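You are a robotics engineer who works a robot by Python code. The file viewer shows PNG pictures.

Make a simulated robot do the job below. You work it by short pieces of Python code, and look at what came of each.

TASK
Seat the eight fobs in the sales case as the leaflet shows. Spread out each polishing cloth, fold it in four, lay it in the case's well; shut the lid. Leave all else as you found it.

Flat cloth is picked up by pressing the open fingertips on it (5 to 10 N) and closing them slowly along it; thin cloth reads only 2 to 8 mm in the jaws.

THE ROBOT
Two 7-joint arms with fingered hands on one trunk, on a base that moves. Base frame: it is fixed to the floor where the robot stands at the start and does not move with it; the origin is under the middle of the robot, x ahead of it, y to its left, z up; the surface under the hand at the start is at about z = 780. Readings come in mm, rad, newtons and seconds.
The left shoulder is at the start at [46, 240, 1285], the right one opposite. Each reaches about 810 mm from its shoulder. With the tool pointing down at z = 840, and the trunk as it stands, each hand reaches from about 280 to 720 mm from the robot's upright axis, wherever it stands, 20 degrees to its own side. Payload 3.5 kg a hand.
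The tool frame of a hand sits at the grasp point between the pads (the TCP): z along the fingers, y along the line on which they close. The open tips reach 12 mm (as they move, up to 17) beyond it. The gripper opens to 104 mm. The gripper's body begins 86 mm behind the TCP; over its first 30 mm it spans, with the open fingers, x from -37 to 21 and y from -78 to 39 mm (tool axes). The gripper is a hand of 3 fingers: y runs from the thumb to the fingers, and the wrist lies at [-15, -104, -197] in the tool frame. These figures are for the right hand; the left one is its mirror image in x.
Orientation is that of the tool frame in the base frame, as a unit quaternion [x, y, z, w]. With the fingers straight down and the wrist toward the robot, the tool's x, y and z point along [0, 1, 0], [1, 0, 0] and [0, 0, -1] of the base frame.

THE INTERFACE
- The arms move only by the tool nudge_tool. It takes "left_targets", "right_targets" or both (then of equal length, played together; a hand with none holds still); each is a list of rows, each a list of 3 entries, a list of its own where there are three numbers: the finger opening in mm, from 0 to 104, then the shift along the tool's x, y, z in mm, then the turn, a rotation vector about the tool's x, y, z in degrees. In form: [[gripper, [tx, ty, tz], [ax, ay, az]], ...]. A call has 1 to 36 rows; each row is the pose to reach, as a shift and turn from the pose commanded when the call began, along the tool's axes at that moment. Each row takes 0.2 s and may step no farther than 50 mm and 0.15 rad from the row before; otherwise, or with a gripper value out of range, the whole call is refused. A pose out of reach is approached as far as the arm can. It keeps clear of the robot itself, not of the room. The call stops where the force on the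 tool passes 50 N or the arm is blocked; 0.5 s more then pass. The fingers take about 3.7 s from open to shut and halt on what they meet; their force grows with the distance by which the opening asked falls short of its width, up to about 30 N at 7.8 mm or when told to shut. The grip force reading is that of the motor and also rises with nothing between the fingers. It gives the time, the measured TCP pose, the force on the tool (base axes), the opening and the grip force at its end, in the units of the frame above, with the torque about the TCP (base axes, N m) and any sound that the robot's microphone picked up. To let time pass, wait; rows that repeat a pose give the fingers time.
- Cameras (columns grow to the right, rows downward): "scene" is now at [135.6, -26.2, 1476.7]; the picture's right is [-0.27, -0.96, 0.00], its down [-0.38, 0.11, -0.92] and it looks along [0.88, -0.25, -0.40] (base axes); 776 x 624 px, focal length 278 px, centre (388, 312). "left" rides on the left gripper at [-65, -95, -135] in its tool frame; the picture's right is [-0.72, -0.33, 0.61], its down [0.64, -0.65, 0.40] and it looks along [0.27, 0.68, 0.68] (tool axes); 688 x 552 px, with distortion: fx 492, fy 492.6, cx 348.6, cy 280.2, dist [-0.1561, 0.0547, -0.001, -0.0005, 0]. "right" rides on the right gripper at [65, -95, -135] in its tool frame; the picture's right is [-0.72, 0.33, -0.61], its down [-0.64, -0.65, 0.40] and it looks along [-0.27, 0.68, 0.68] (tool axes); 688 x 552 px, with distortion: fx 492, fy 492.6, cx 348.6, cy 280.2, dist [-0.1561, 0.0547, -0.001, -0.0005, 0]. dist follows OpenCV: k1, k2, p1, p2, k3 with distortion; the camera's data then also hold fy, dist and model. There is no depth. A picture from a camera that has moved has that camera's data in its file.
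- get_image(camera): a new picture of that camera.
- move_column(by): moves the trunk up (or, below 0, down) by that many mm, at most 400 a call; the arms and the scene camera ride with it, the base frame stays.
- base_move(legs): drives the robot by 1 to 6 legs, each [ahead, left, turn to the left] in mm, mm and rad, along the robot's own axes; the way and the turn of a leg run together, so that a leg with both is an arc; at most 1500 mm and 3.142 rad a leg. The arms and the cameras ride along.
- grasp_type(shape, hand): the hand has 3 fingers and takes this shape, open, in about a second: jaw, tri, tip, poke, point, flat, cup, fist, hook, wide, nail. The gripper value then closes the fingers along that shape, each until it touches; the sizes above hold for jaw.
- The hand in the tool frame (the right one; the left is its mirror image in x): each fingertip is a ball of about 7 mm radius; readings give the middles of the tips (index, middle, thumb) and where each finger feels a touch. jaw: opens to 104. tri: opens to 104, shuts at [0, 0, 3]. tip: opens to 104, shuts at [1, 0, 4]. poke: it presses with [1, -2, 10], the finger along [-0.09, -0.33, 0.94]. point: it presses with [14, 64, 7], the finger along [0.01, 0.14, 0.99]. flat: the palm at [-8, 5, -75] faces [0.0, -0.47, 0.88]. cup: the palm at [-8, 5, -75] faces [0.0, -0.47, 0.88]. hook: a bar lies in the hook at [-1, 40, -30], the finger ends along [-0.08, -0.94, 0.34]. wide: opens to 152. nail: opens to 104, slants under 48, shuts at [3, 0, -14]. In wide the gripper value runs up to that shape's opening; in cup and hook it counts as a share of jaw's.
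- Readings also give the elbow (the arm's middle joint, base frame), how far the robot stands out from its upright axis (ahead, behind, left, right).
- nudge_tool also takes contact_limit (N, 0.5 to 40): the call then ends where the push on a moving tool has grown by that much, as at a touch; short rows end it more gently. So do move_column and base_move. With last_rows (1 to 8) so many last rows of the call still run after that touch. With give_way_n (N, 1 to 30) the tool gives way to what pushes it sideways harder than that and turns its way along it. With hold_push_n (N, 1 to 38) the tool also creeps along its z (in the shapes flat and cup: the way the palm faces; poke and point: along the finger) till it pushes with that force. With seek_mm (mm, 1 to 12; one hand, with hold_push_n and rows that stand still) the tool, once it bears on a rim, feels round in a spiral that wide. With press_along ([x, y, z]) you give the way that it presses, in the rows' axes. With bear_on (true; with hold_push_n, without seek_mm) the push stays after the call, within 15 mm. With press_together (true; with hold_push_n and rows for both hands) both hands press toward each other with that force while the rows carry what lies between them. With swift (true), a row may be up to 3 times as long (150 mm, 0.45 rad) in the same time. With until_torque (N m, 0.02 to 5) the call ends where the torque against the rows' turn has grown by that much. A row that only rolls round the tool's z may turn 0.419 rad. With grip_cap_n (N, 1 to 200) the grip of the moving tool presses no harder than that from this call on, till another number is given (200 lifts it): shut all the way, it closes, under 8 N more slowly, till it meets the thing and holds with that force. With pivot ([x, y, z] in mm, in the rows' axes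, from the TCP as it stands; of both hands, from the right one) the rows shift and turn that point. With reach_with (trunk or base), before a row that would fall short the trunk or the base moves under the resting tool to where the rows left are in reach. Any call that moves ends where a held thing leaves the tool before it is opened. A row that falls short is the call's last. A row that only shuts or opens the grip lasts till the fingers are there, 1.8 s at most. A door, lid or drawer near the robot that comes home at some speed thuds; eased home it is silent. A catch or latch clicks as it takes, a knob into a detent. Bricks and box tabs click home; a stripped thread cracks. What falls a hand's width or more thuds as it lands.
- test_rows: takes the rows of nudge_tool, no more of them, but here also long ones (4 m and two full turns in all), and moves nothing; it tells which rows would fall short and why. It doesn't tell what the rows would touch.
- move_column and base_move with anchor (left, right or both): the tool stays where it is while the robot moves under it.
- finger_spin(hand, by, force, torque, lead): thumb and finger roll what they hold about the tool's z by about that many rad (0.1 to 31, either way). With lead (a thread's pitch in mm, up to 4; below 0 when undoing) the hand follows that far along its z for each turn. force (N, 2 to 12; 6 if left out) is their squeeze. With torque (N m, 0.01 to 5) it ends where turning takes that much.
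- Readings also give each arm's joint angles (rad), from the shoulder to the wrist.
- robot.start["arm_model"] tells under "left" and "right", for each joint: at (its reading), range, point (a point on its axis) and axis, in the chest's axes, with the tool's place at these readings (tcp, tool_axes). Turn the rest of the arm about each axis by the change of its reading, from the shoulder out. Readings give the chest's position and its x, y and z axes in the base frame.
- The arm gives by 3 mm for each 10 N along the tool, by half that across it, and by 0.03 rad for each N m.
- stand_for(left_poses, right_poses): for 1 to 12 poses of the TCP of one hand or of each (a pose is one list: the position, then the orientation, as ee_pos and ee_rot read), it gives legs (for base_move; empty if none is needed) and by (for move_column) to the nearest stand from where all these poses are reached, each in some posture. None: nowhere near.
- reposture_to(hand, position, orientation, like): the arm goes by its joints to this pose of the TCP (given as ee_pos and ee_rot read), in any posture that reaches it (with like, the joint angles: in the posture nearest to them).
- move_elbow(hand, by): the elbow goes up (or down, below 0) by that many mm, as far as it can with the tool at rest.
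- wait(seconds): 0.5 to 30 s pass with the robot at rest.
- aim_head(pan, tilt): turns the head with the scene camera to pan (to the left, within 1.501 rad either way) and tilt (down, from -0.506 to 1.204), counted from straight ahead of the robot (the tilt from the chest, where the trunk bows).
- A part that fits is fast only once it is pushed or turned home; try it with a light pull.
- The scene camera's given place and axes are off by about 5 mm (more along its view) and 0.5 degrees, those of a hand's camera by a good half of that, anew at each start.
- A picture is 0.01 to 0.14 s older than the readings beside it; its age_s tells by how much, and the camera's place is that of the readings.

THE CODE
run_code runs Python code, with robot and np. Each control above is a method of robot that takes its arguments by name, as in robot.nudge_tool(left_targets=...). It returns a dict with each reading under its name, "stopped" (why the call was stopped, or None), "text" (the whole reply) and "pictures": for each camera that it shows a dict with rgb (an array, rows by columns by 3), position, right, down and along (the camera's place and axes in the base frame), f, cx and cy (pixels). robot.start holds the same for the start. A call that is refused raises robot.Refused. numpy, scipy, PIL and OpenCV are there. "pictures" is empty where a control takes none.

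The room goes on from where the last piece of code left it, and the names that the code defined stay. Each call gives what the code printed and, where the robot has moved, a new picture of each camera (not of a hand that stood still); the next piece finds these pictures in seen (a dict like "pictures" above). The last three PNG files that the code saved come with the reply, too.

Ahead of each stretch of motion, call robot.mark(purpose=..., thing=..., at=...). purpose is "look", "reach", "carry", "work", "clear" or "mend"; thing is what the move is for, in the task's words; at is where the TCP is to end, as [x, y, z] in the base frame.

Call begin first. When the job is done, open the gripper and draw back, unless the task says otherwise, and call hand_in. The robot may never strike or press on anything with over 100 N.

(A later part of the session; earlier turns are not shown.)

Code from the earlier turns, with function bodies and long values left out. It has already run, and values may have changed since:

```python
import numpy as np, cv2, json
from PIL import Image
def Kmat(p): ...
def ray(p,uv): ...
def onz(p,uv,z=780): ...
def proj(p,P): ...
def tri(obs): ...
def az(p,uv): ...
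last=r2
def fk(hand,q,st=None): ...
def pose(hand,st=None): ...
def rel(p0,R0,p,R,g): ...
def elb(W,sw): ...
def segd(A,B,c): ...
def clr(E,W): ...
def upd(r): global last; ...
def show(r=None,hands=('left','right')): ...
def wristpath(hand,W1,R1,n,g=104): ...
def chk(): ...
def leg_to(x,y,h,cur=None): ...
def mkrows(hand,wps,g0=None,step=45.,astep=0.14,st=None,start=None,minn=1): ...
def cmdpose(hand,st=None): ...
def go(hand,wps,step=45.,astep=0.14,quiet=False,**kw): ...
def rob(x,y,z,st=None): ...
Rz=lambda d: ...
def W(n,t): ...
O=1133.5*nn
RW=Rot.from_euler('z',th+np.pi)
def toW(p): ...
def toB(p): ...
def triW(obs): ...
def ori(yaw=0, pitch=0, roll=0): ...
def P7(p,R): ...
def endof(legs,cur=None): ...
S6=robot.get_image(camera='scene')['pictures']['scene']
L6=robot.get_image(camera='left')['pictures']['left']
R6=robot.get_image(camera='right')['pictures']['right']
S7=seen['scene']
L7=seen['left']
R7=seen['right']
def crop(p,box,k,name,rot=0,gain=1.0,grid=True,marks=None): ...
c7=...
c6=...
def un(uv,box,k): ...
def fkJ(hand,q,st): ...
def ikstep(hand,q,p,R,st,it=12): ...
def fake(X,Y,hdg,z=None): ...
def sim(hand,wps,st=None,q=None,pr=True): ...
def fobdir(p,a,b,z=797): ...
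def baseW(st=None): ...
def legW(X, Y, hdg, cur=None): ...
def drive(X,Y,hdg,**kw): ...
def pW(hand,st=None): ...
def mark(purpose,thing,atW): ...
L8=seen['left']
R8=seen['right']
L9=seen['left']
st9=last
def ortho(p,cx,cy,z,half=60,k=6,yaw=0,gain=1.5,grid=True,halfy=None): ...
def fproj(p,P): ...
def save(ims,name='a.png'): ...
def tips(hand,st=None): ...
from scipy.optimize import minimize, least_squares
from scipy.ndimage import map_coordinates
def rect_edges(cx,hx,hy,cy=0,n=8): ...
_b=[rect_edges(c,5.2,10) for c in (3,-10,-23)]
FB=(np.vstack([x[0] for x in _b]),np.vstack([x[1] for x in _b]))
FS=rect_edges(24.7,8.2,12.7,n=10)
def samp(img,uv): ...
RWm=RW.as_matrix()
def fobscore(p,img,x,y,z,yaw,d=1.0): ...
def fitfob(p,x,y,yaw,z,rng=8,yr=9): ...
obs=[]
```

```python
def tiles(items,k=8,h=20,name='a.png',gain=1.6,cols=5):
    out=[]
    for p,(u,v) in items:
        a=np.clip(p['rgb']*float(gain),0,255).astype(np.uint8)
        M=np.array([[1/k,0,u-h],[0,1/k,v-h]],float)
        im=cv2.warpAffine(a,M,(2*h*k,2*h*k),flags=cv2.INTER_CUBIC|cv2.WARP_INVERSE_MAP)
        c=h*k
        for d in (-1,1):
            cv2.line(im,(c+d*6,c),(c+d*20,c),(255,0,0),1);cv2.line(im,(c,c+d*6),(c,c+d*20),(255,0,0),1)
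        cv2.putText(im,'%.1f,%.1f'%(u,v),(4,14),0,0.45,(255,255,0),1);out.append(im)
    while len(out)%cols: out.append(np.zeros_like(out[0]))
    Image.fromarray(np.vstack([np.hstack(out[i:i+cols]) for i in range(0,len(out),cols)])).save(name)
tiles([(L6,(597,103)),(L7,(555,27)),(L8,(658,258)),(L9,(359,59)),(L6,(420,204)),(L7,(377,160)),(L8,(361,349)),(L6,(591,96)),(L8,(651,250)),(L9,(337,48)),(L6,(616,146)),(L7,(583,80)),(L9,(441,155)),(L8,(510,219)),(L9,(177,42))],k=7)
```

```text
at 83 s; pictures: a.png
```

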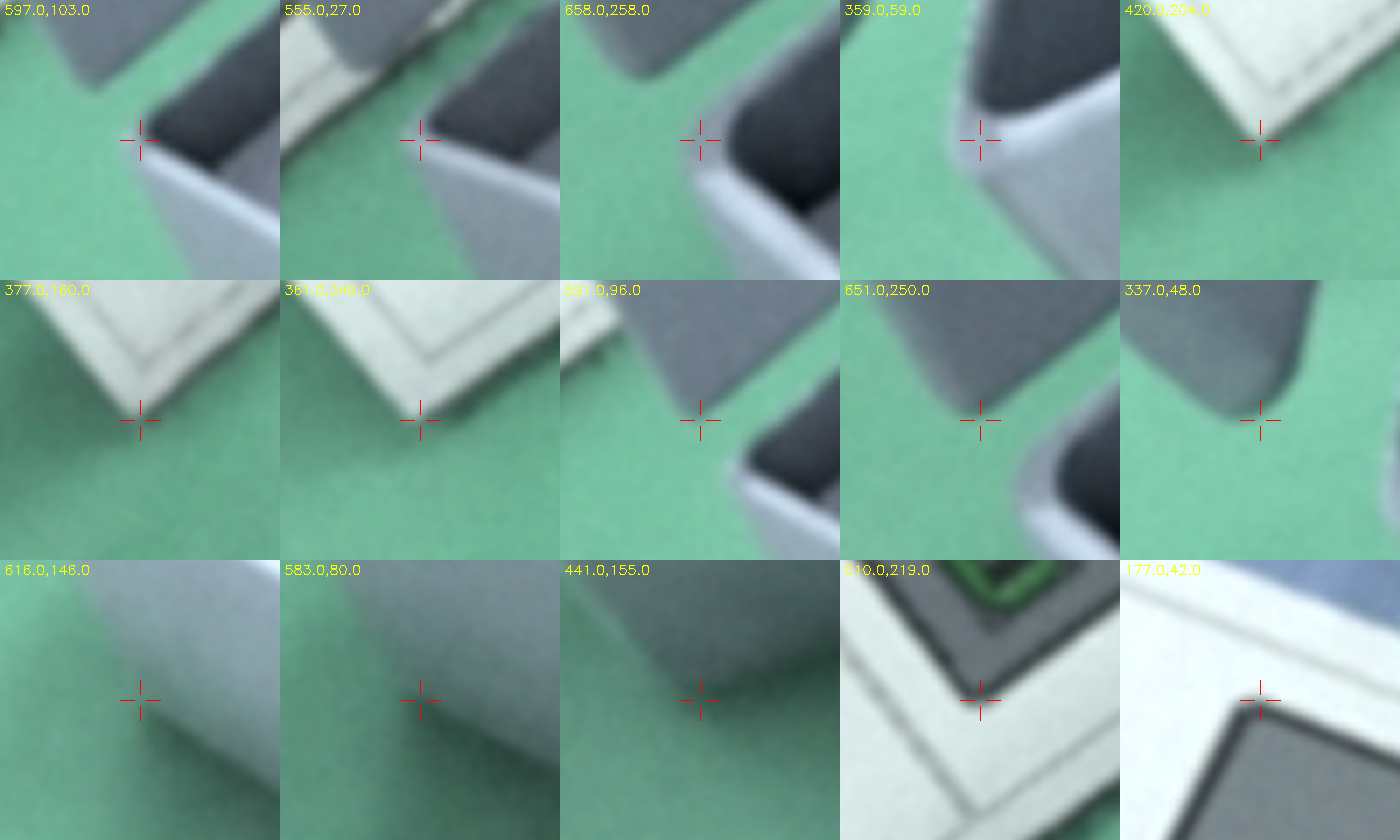

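```python
CAL={'left':np.zeros(6),'right':np.zeros(6),'scene':np.zeros(6)}
def cal(p,d):
    B=np.array([p['right'],p['down'],p['along']],float).T
    U,_,Vt=np.linalg.svd(B);B=U@Vt
    q=dict(p);B2=B@cv2.Rodrigues(np.radians(d[3:]))[0]
    q['position']=p['position']+B@d[:3];q['right'],q['down'],q['along']=B2.T;return q
def ba(tracks,fixed,sp=2.0,sr=0.25,extra=None):
    # tracks: {name:[(pic,uv,sigma)]}, fixed: [(pic,P,uv,sigma)]
    names=list(tracks);X0=[tri([(p,uv) for p,uv,_ in tracks[n]])[0] for n in names]
    def res(v):
        d=v[:6];r=[d[:3]/sp,d[3:]/sr]
        for i,n in enumerate(names):
            for p,uv,sg in tracks[n]: r.append((fproj(cal(p,d),v[6+3*i:9+3*i])[0]-uv)/sg)
        for p,P,uv,sg in fixed: r.append((fproj(cal(p,d),P)[0]-uv)/sg)
        if extra: r.append(extra({n:toW(v[6+3*i:9+3*i]) for i,n in enumerate(names)}))
        return np.concatenate(r)
    s_=least_squares(res,np.r_[np.zeros(6),np.ravel(X0)])
    C=np.linalg.inv(s_.jac.T@s_.jac)
    print('d',s_.x[:6].round(2).tolist(),'sd',np.sqrt(np.diag(C))[:6].round(2).tolist(),'cost',round(s_.cost,1),'n',len(s_.fun))
    out={n:toW(s_.x[6+3*i:9+3*i]) for i,n in enumerate(names)}
    return s_.x[:6],out,s_
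TL={'red':[(p,uv,0.7) for p,uv in obs],
'rimBL':[(L6,(597,102.3),1),(L7,(555,26),1),(L8,(659,257.5),1.2),(L9,(358.5,58.5),1.2)],
'lidBL':[(L6,(590.5,94.5),1),(L7,(546.3,15.5),1),(L8,(649.5,247),1.2),(L9,(335,44),1.5)],
'leafBL':[(L6,(420.3,204),.7),(L7,(377,160),.7),(L8,(360.5,349.5),.7)]}
tp9=tips('left',st9)
FL=[(L9,tp9[0],(351.5,302.3),1.0),(L9,tp9[1],(321.5,328),1.0)]
d,pts,s_=ba(TL,FL);print(pts);print(s_.fun.round(1))
```

```text
d [-0.2, -0.63, 2.68, -0.18, -0.2, 0.04] sd [0.55, 0.47, 1.17, 0.09, 0.13, 0.13] cost 5.2 n 40
{'red': array([286.9, 632.4, 796.1]), 'rimBL': array([297.9, 473.4, 859.8]), 'lidBL': array([300. , 475.5, 873.9]), 'leafBL': array([493.3, 744.4, 785.5])}
[-0.1 -0.3  1.3 -0.7 -0.8  0.1  0.4  0.2 -0.   0.3 -0.1  0.4 -0.3 -0.2 -0.  -0.1 -0.4 -1.   0.2  0.3  0.2  0.4 -0.2  0.   0.2  0.4 -0.9 -0.8  1.
 -0.3  0.3  0.8 -0.9 -0.5  0.5 -0.1  0.2  0.5 -0.2 -0.3]
at 83 s; pictures: none, as the robot has not moved
```

```python
CAL['left']=d
R=ori(-53.5);c=toB([286.9,632.4,0])-R.apply([1.5,-0.5,0])
def at(c,z): return np.array([c[0],c[1],z])
mark('reach','red fob',[287,632,797])
go('left',[(at(c,815),R,52,20),(at(c,803),R,52,12)],quiet=True)
go('left',[(at(c,786),R,52,1.5)],contact_limit=3)
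print(pW('left'),last['left_fingertips'])
```

```text
t 86.4 stopped stopped in row 11 (left hand): the force on the tool changed by as much as was asked; the commanded pose now lies on the row's line, as far along as the tool got | base [1428.6, 72.0, -2.848] chest [1371.6, 55.8, 1167.6]
left [990.2, -367.5, 792.0] [-0.444, 0.896, 0.0, 0.0] F [-0.4, 0.4, 0.5] gap 51.8 gf 0.1 q [0.677, 0.688, -0.387, 1.421, 1.229, -1.246, -0.789] el [1339.0, -396.0, 969.0]
  >> left_touch: [[-10.3, 35.0, 12.3], -, -]
  >> left joints allow a turn about the tool's z of: [1.222, -3.665]
  >> stopped in row 11 (left hand): the force on the tool changed by as much as was asked; the commanded pose now lies on the row's line, as far along as the tool got
[286.2 630.6 792.  -53.6  -0.    0. ] [[-5.5, 33.3, 3.3], [10.2, 32.8, 4.4], [-0.2, -33.6, 3.6]]
at 86 s; pictures: scene, left
```

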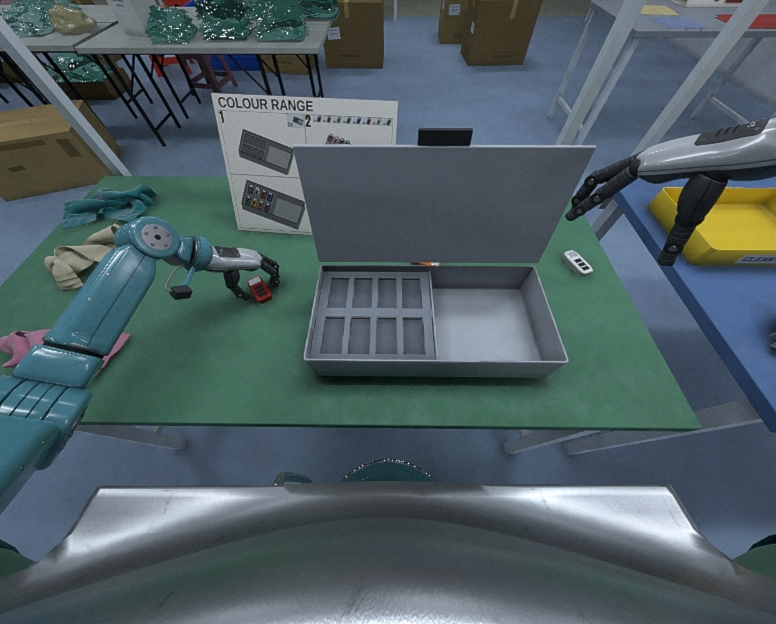

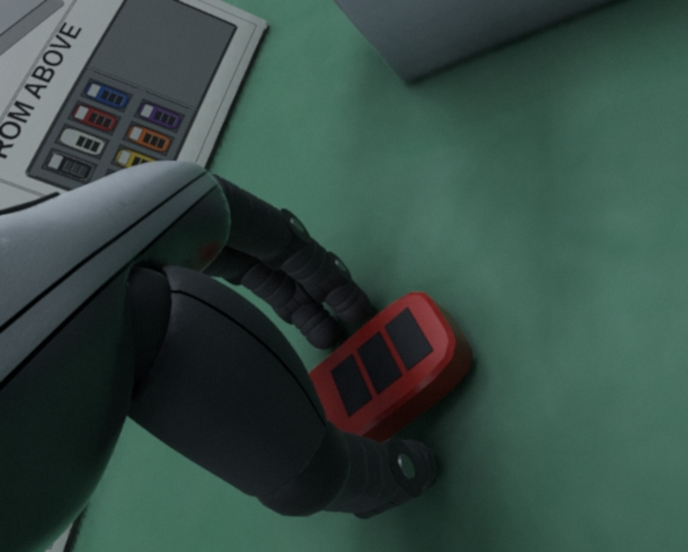

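```python
L10=seen['left'];st10=last
v,sc=fitfob(cal(L10,CAL['left']),287,632,36.5,796,rng=4,yr=0);print(v,sc)
TL['red'].append((L10,fproj(cal(L10,CAL['left']),toB([v[0],v[1],796]))[0],0.7))
d,pts,s_=ba(TL,FL);print(pts['red']);CAL['left']=d
mark('reach','red fob',[287,632,795])
go('left',[(at(c,795),R,52),(at(c,795),R,24),(at(c,795),R,24)],grip_cap_n=10)
print(last['left_fingertips'])
if 28<last['left_finger_gap']<38:
    mark('carry','red fob',[241.5,331.6,872])
    go('left',[(at(c,830),R,24,20),(toB([275,600,900]),ori(-60),24),(toB([241.5,360,905]),ori(-90.8),24),(toB([241.5,331.6,885]),ori(-90.8),24,25)])
    print(pW('left'),last['left_fingertips'])
```

```text
[286.7 632.6  37. ] 3.246281385421753
d [-0.25, -0.75, 2.62, -0.2, -0.18, 0.02] sd [0.51, 0.43, 1.17, 0.08, 0.11, 0.12] cost 5.4 n 42
[287.1 632.4 795.6]
t 87.6 stopped None | base [1428.6, 72.0, -2.848] chest [1371.5, 55.7, 1167.6]
left [991.0, -368.3, 794.3] [-0.444, 0.896, -0.001, 0.0] F [-0.9, 0.9, -0.2] gap 32.5 gf 9.7 q [0.677, 0.693, -0.384, 1.428, 1.23, -1.25, -0.784] el [1340.0, -397.0, 970.0]
  >> left_mean force: [-1.11, 1.12, -0.04]
  >> left_touch: [[-6.0, 17.5, 4.0], [11.1, 16.5, 4.4], [-0.2, -16.6, 2.5]]
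  >> right_mean force: [0.17, -0.02, 0.25]
  >> left joints allow a turn about the tool's z of: [1.222, -3.665]
[[-6.1, 21.8, 3.8], [10.9, 23.0, 3.8], [-0.5, -23.2, 3.5]]
t 90.5 stopped None | base [1428.6, 72.0, -2.848] chest [1371.6, 55.6, 1167.6]
left [949.4, -67.9, 886.4] [-0.138, 0.99, 0.001, 0.0] F [0.0, 0.6, -0.2] gap 32.2 gf 9.7 q [1.037, 0.195, -0.771, 1.491, 1.189, -1.503, -0.686] el [1200.0, -288.0, 988.0]
  >> left_touch: [[-6.0, 17.8, 3.7], [11.4, 17.1, 4.8], [0.6, -17.1, 2.8]]
  >> left joints allow a turn about the tool's z of: [1.222, -1.92]
[241.3 331.6 886.4 -90.4   0.1  -0. ] [[-6.1, 21.8, 3.8], [10.9, 23.0, 3.8], [-0.5, -23.2, 3.5]]
at 91 s; pictures: scene, left
```

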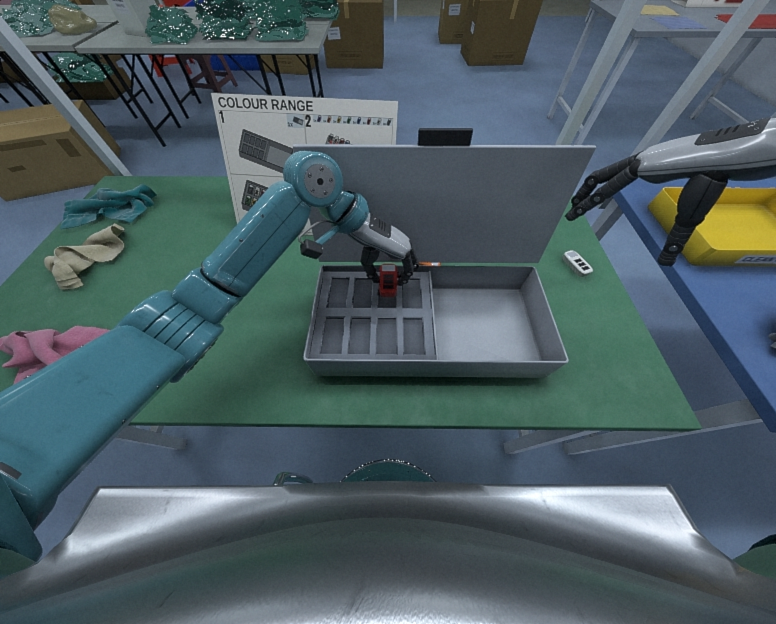

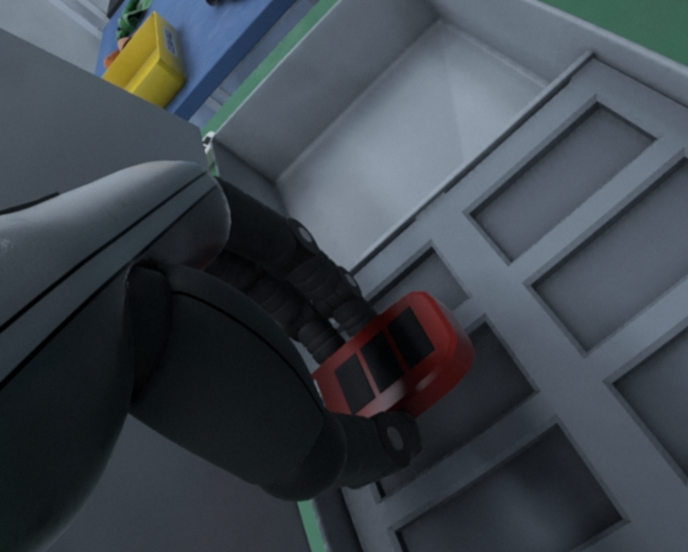

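```python
L11=seen['left'];st11=last
p=cal(L11,CAL['left'])
save(ortho(p,190,340,843,110,6,gain=2))
ztop=795.7-794.3+pW('left')[2]
print(fitfob(p,242.5,332,0,ztop,rng=4,yr=4.5),ztop)
```

```text
(array([242.8, 331.6,   0.2]), np.float64(3.0186333656311035)) 887.8
at 91 s; pictures: a.png
```

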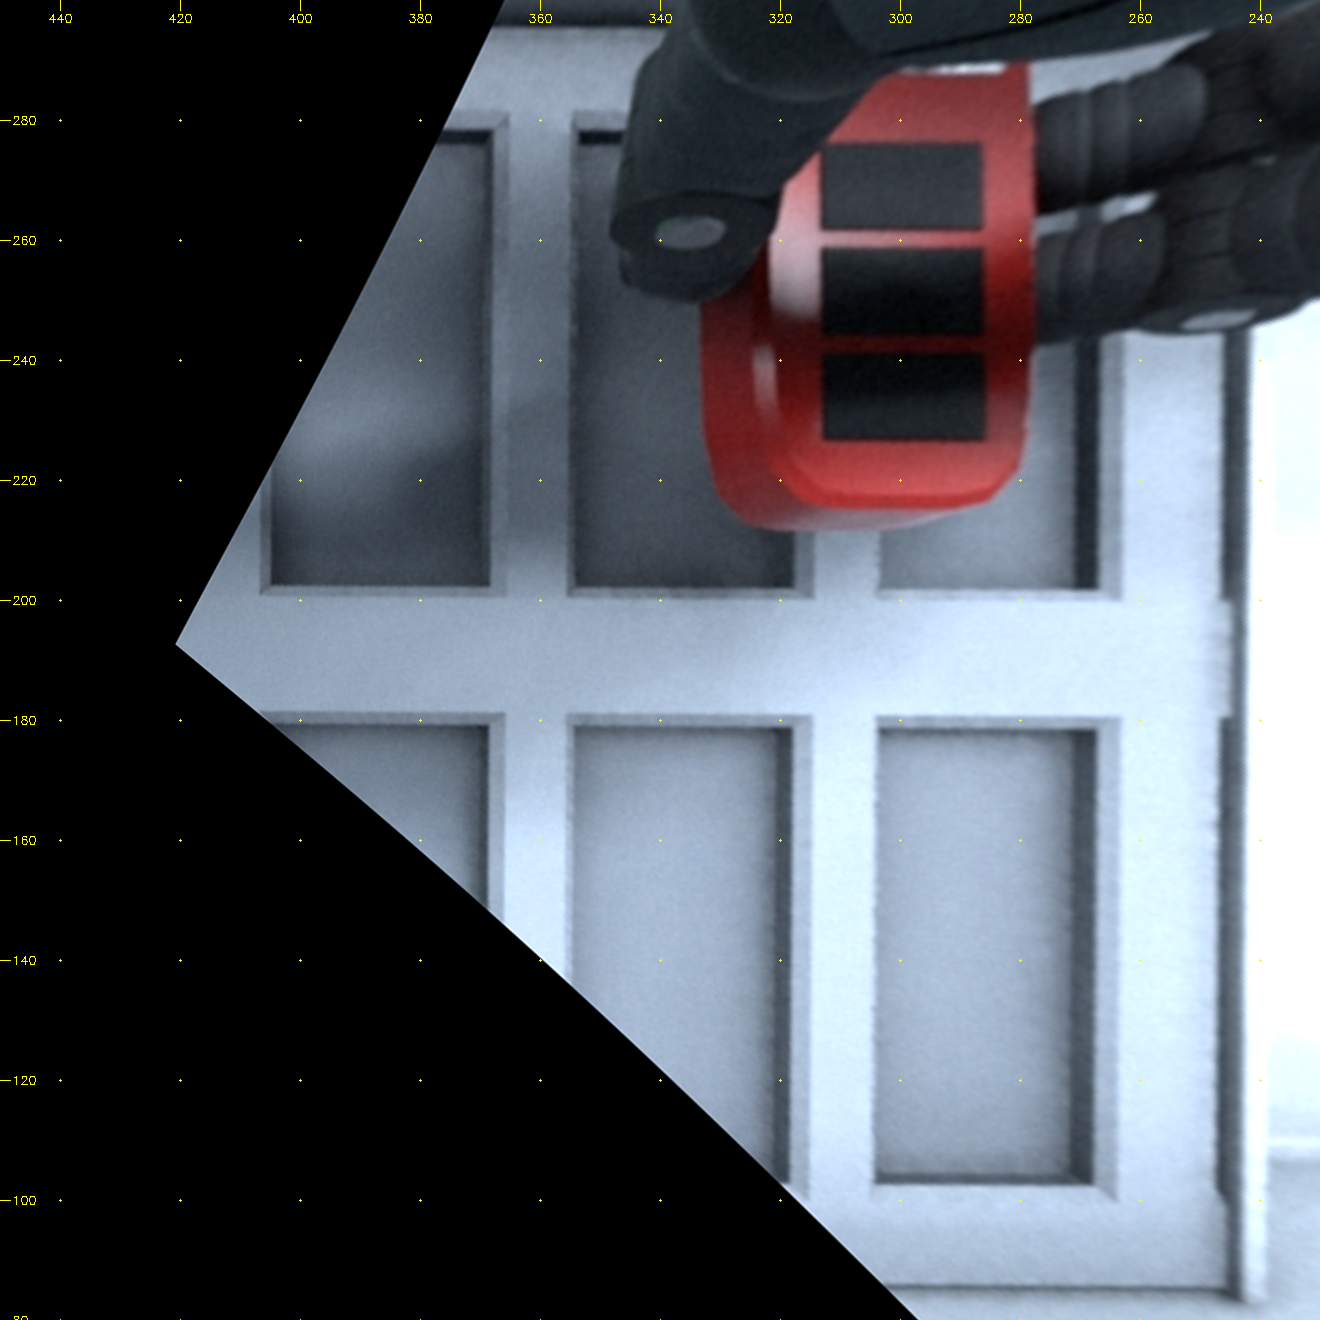

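```python
R=ori(-91.0)
go('left',[(toB([239.6,334.9,864]),R,24,12)])
L12=robot.get_image(camera='left')['pictures']['left'];st12=last
print(pW('left'))
PW,PL,PY,PX=40.8,80.5,51.0,100.0
def grid_edges(par):
    x,y,yaw,px,py,pl,pw=par
    P=[];N=[];ids=[]
    for i in (0,1):
        for j in range(4):
            p_,n_=rect_edges((i-.5)*px,pl/2,pw/2,(1.5-j)*py,n=6);P.append(p_);N.append(n_)
    c,s_=np.cos(np.radians(yaw)),np.sin(np.radians(yaw));M=np.array([[c,-s_],[s_,c]])
    return np.vstack(P)@M.T+[x,y],np.vstack(N)@M.T
def overlay(p,par,z,cx=190,cy=350,half=115,k=6,gain=2):
    im=ortho(p,cx,cy,z,half,k,gain=gain);P,_=grid_edges(par)
    for x,y in P: cv2.circle(im,(int(round((cy+half-y)*k)),int(round((cx+half-x)*k))),1,(255,0,0),-1)
    return im
p=cal(L12,CAL['left'])
save(overlay(p,[190.9,360.6,-0.45,PX,51.2,PL,PW],843))
ztop=795.7-794.3+pW('left')[2]
print(fitfob(p,241,335,0,ztop,rng=2,yr=0),ztop)
```

```text
t 91.4 stopped None | base [1428.6, 72.0, -2.848] chest [1371.5, 55.8, 1167.6]
left [951.6, -70.7, 863.7] [-0.133, 0.991, 0.001, 0.0] F [-0.4, 1.1, -1.1] gap 32.2 gf 10.0 q [0.998, 0.206, -0.782, 1.473, 1.18, -1.47, -0.735] el [1208.0, -288.0, 979.0]
  >> left_touch: [[-6.6, 17.7, 4.3], [11.4, 17.7, 3.1], [-0.7, -18.6, 3.3]]
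  >> left joints allow a turn about the tool's z of: [1.222, -2.094]
[240.  334.9 863.7 -91.    0.1  -0. ]
(array([241.3, 335. ,  -0.6]), np.float64(3.153752088546753)) 865.1
at 91 s; pictures: scene, left, a.png
```

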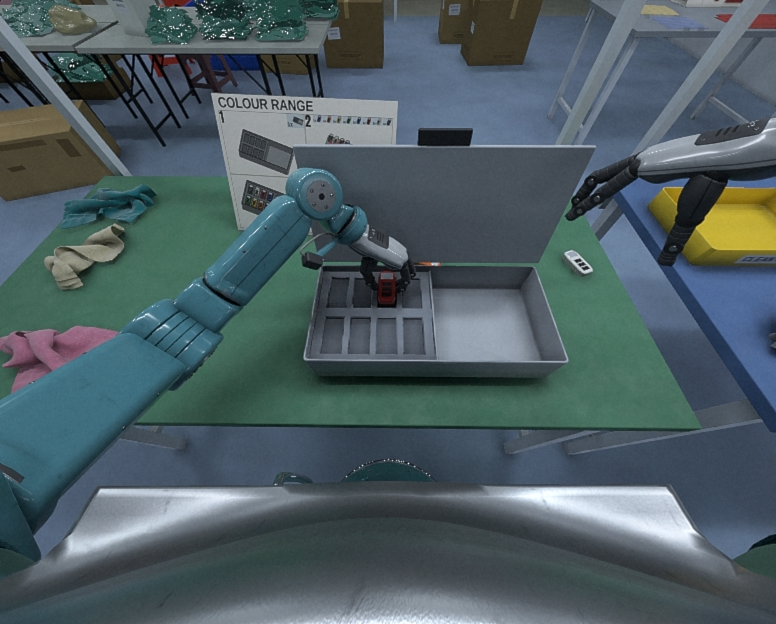

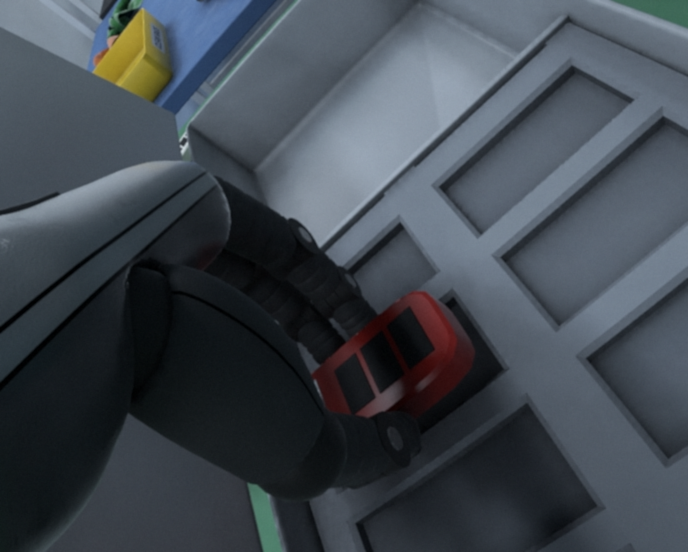

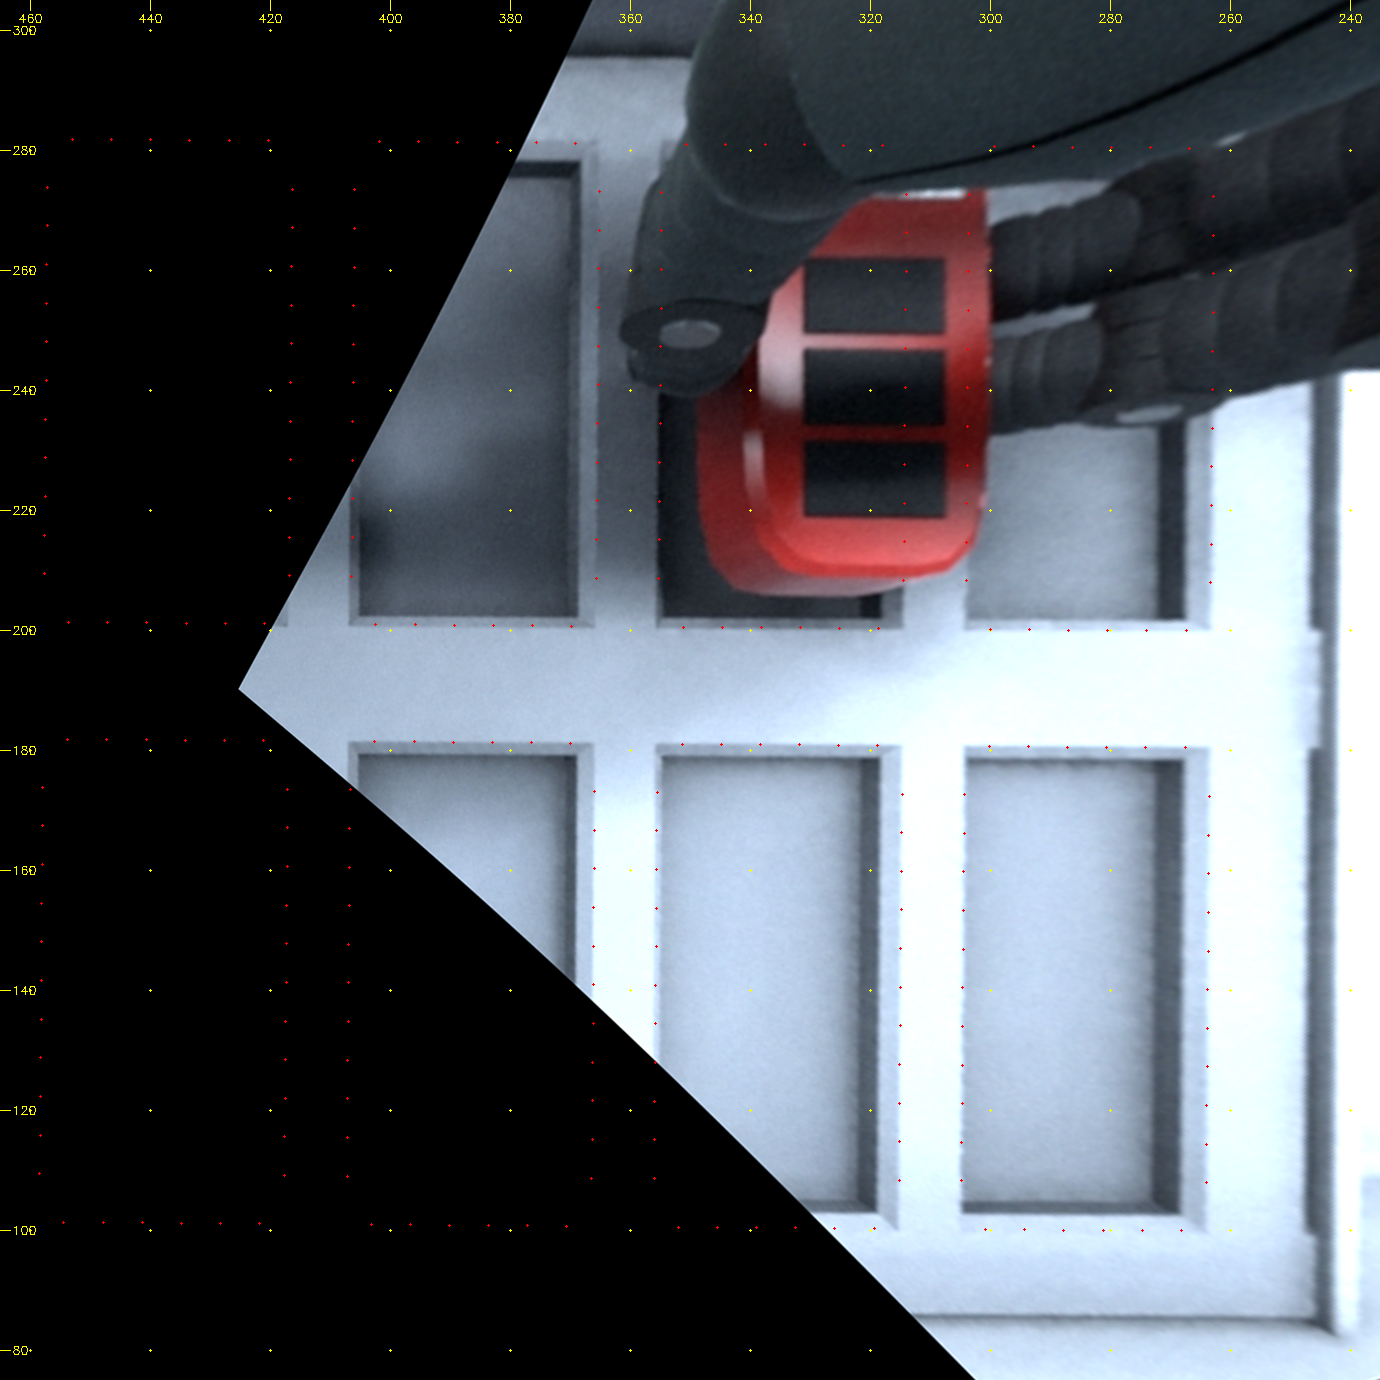

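```python
GRID=[190.9,360.6,-0.45,PX,51.2,PL,PW]
def pocket(i,j):
    x,y,yaw,px,py,pl,pw=GRID;c,s_=np.cos(np.radians(yaw)),np.sin(np.radians(yaw));a,b=(i-.5)*px,(1.5-j)*py
    return np.array([x+c*a-s_*b,y+s_*a+c*b])
print(pocket(1,2))
go('left',[(toB([239.7,334.7,850]),R,24,1.5)],contact_limit=3)
print(pW('left'))
p,_=pose('left')
if p[2]<857:
    mark('clear','red fob',[239.7,334.7,890])
    go('left',[(p+[0,0,0.7],R,41),(p+[0,0,0.7],R,41),(p+[0,0,30],R,41,15)])
    L13=robot.get_image(camera='left')['pictures']['left'];pp=cal(L13,CAL['left'])
    print(fitfob(pp,241,335,0,852.3,rng=4,yr=0))
```

```text
[240.7 334.6]
t 93.7 stopped stopped in row 9 (left hand): the force on the tool changed by as much as was asked; the commanded pose now lies on the row's line, as far along as the tool got | base [1428.6, 72.0, -2.848] chest [1371.5, 55.8, 1167.5]
left [950.9, -70.4, 854.8] [-0.134, 0.991, 0.001, 0.0] F [-0.5, 0.4, 0.3] gap 32.2 gf 9.8 q [0.988, 0.202, -0.787, 1.456, 1.171, -1.452, -0.75] el [1209.0, -287.0, 977.0]
  >> left_touch: [[-6.3, 18.4, 4.2], [10.7, 17.1, 3.9], [-1.5, -17.4, 3.8]]
  >> left joints allow a turn about the tool's z of: [1.222, -2.269]
  >> stopped in row 9 (left hand): the force on the tool changed by as much as was asked; the commanded pose now lies on the row's line, as far along as the tool got
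[240.6 334.5 854.8 -90.9   0.1  -0. ]
t 95.0 stopped None | base [1428.6, 72.0, -2.848] chest [1371.5, 55.8, 1167.6]
left [951.1, -70.6, 884.6] [-0.13, 0.992, 0.0, 0.0] F [-0.7, 1.0, -0.7] gap 40.2 gf 0.1 q [1.033, 0.202, -0.77, 1.489, 1.199, -1.508, -0.709] el [1201.0, -289.0, 988.0]
  >> left joints allow a turn about the tool's z of: [1.396, -1.92]
(array([240.6, 333.6,  -0.3]), np.float64(4.187899589538574))
at 95 s; pictures: scene, left
```

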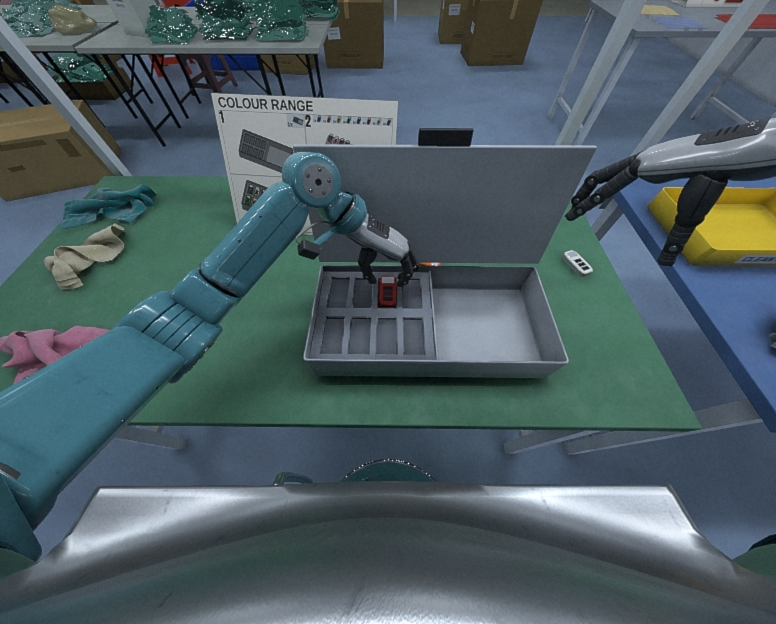

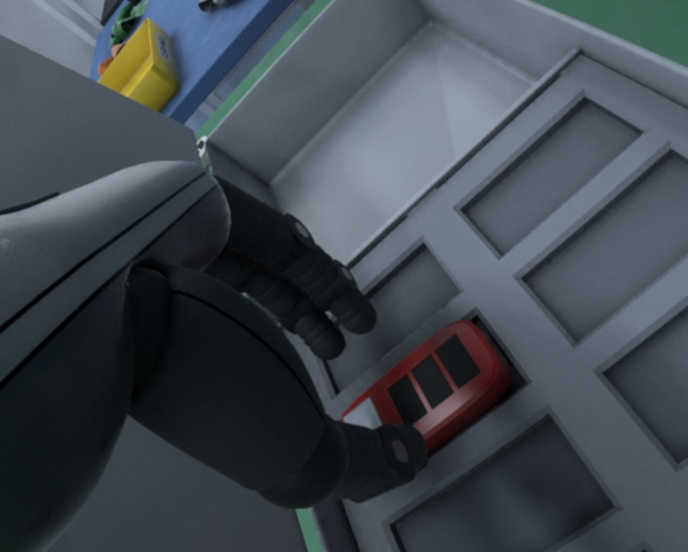

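```python
for p,uv in ((S6,(388,450)),(S7,(388,459)),(S6,(295,446)),(S7,(291,473))):
    print([ (toW(onz(p,uv,z))-[-576.5,444.3,0]).round().tolist() for z in (100,400,780,1000)])
print(triW([(S6,(388,450)),(S7,(388,459))]))
st=fake(-205,115,12)
q,_=sim('right',[(toB([375,-133,900]),ori(112)),(toB([375,-133,795]),None),(toB([360,-133,900]),None),(toB([215,-60,930]),ori(100)),(toB([230,386,910]),ori(90)),(toB([241,386,855]),None),(toB([230,386,910]),None),(toB([215,-60,930]),ori(80)),(toB([455,-60,900]),ori(60)),(toB([455,3,795]),ori(57))],st)
crop(R8,(60,0,320,260),5,'a.png',gain=1.8)
```

```text
[[260.0, 8.0, 100.0], [227.0, 7.0, 400.0], [186.0, 6.0, 780.0], [162.0, 5.0, 1000.0]]
[[256.0, 8.0, 100.0], [231.0, 7.0, 400.0], [200.0, 6.0, 780.0], [182.0, 6.0, 1000.0]]
[[265.0, 411.0, 100.0], [231.0, 319.0, 400.0], [188.0, 202.0, 780.0], [164.0, 135.0, 1000.0]]
[[200.0, 371.0, 100.0], [189.0, 280.0, 400.0], [175.0, 164.0, 780.0], [167.0, 98.0, 1000.0]]
(array([-331.9,  451.8,  241.8]), [0.0, 0.0])
  tcp [ 375. -133.  900.] q [1.05, 0.71, -0.37, 1.09, 1.44, -1.94, -1.57] E [ 156. -246. 1036.] W [ 428. -224. 1097.] err 0 0.00
  tcp [ 375. -133.  795.] q [0.96, 0.64, -0.42, 0.89, 1.36, -1.76, -1.8] E [ 149. -229. 1009.] W [ 428. -224.  992.] err 0 0.00
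  tcp [ 360. -133.  900.] q [0.98, 0.74, -0.34, 1.2, 1.48, -1.94, -1.52] E [ 144. -256. 1027.] W [ 413. -224. 1097.] err 0 0.00
  tcp [215. -60. 930.] q [0.49, 0.85, -0.07, 2.12, 1.62, -1.74, -0.78] E [  57. -306.  984.] W [ 248. -160. 1127.] err 0 0.00
  tcp [230. 386. 910.] q [1.11, -0.25, -0.86, 1.23, 0.83, -1.38, -0.32] E [ 141.   39. 1013.] W [ 245.  282. 1107.] err 0 0.00
  tcp [241. 386. 855.] q [1.05, -0.24, -0.89, 1.11, 0.82, -1.26, -0.42] E [132.  36. 998.] W [ 256.  282. 1052.] err 0 0.00
  tcp [230. 386. 910.] q [1.11, -0.25, -0.86, 1.23, 0.83, -1.38, -0.32] E [ 141.   39. 1013.] W [ 245.  282. 1107.] err 0 0.00
  tcp [215. -60. 930.] q [0.33, 0.9, 0.04, 2.26, 1.48, -1.58, -0.47] E [  29. -323.  986.] W [ 212. -165. 1127.] err 0 0.00
  tcp [455. -60. 900.] q [0.99, 0.6, -0.34, 1.26, 1.13, -1.46, -0.68] E [ 156. -221. 1013.] W [ 416. -158. 1097.] err 0 0.00
  tcp [455.   3. 795.] q [0.89, 0.44, -0.42, 1.14, 0.99, -1.2, -0.67] E [ 145. -178.  974.] W [411. -93. 992.] err 0 0.00
at 95 s; pictures: a.png
```

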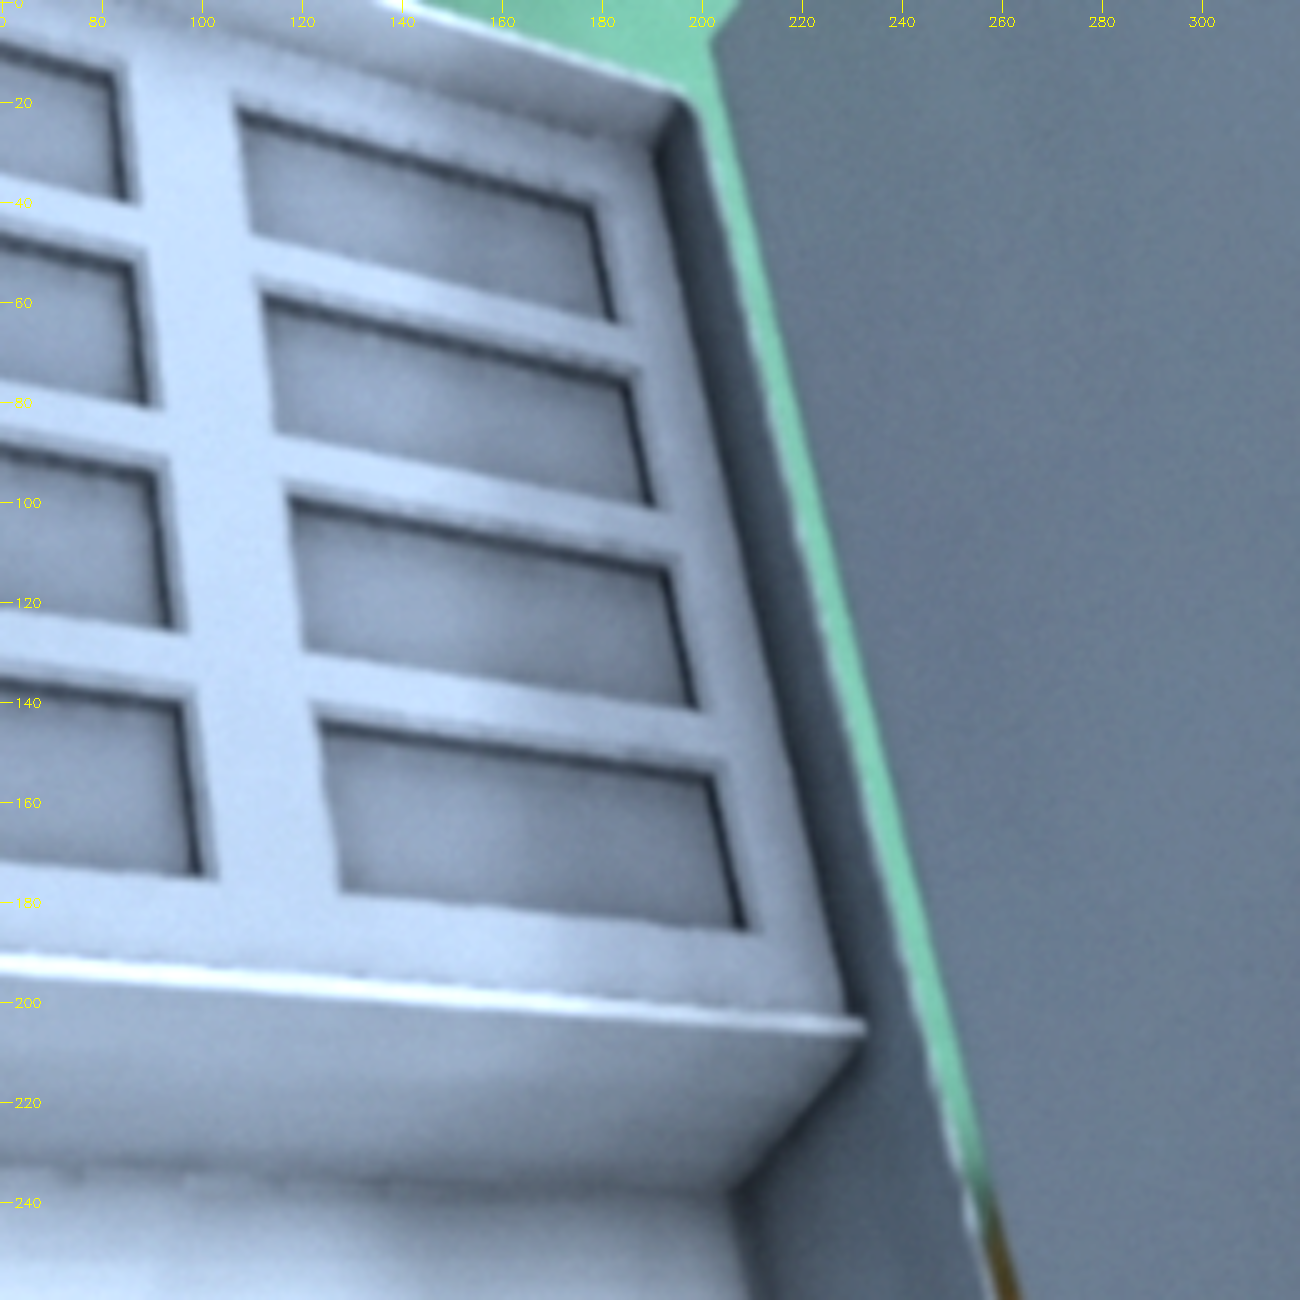

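```python
def corner(nm):
    i=0 if nm[0]=='f' else 1;j=int(nm[1])-1;c=pocket(i,j);yaw=np.radians(GRID[2])
    a=PL/2*(1 if nm[2]=='f' else -1);b=PW/2*(1 if nm[3]=='l' else -1)
    return toB([c[0]+np.cos(yaw)*a-np.sin(yaw)*b,c[1]+np.sin(yaw)*a+np.cos(yaw)*b,843])
c8=dict(b1nl=(232,92),b1nr=(248,235),b1fr=(632,326),b2nl=(257,278),b2nr=(274,433),b2fr=(672,510),b3nl=(283,480),b3nr=(302,648),b3fr=(716,714),b4nl=(313,703),b4nr=(338,892),b4fr=(763,932),f4fr=(220,881),f3fr=(192,636),f2fr=(166,410),f1fr=(142,206))
FR=[(R7,corner(k),un(v,(0,0),4),2.0) for k,v in c7.items() if k!='div']+[(R6,corner(k),un(v,(0,40),4),2.0) for k,v in c6.items() if k!='div']+[(R8,corner(k),un(v,(60,0),5),2.0) for k,v in c8.items()]
d,_,s_=ba({},FR);CAL['right']=d;print(np.abs(s_.fun[6:]).max()*2)
mark('clear','red fob',[135,600,1000])
go('left',[(toB([225,360,930]),ori(-85),56),(rob(395,290,1000),ori(-30),56)],quiet=True)
mark('reach','white fob',[375,-133,845])
drive(-205,115,12)
go('right',[(toB([372,-133,930]),ori(112),54),(toB([372,-133,850]),None,54,30)])
R9=robot.get_image(camera='right')['pictures']['right'];st9r=last
print(pW('right'));print(fitfob(cal(R9,CAL['right']),375,-133,22,795.7,rng=14))
crop(R9,(290,250,410,370),8,'b.png',gain=3,marks=fproj(cal(R9,CAL['right']),tips('right')));print(fproj(cal(R9,CAL['right']),tips('right')))
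```

```text
d [0.22, -0.57, -1.08, 0.09, -0.22, -0.01] sd [1.31, 1.32, 1.34, 0.14, 0.14, 0.15] cost 7.2 n 122
2.3451047723262946
t 99.5 stopped None | base [1314.9, 270.6, -2.647] chest [1264.4, 238.7, 1167.5]
base W [-204.5  109.3   12. ]
t 102.8 stopped None | base [1314.7, 270.9, -2.647] chest [1264.2, 239.3, 1168.2]
right [693.2, 341.3, 850.8] [0.945, 0.327, -0.001, 0.0] F [0.1, 0.4, 0.4] gap 52.8 gf 0.0 q [1.028, 0.784, -0.607, 1.066, 1.597, -1.744, -1.639] el [872.0, 529.0, 1037.0]
  >> right joints allow a turn about the tool's z of: [2.967, -1.571]
[ 372.4 -133.   850.8  111.9   -0.    -0.1]
(array([ 370.1, -139.8,   20.5]), np.float64(5.3448944091796875))
[[347.8 305.8]
 [378.1 330. ]
 [291.2 462.8]]
at 103 s; pictures: scene, right, left, b.png
```

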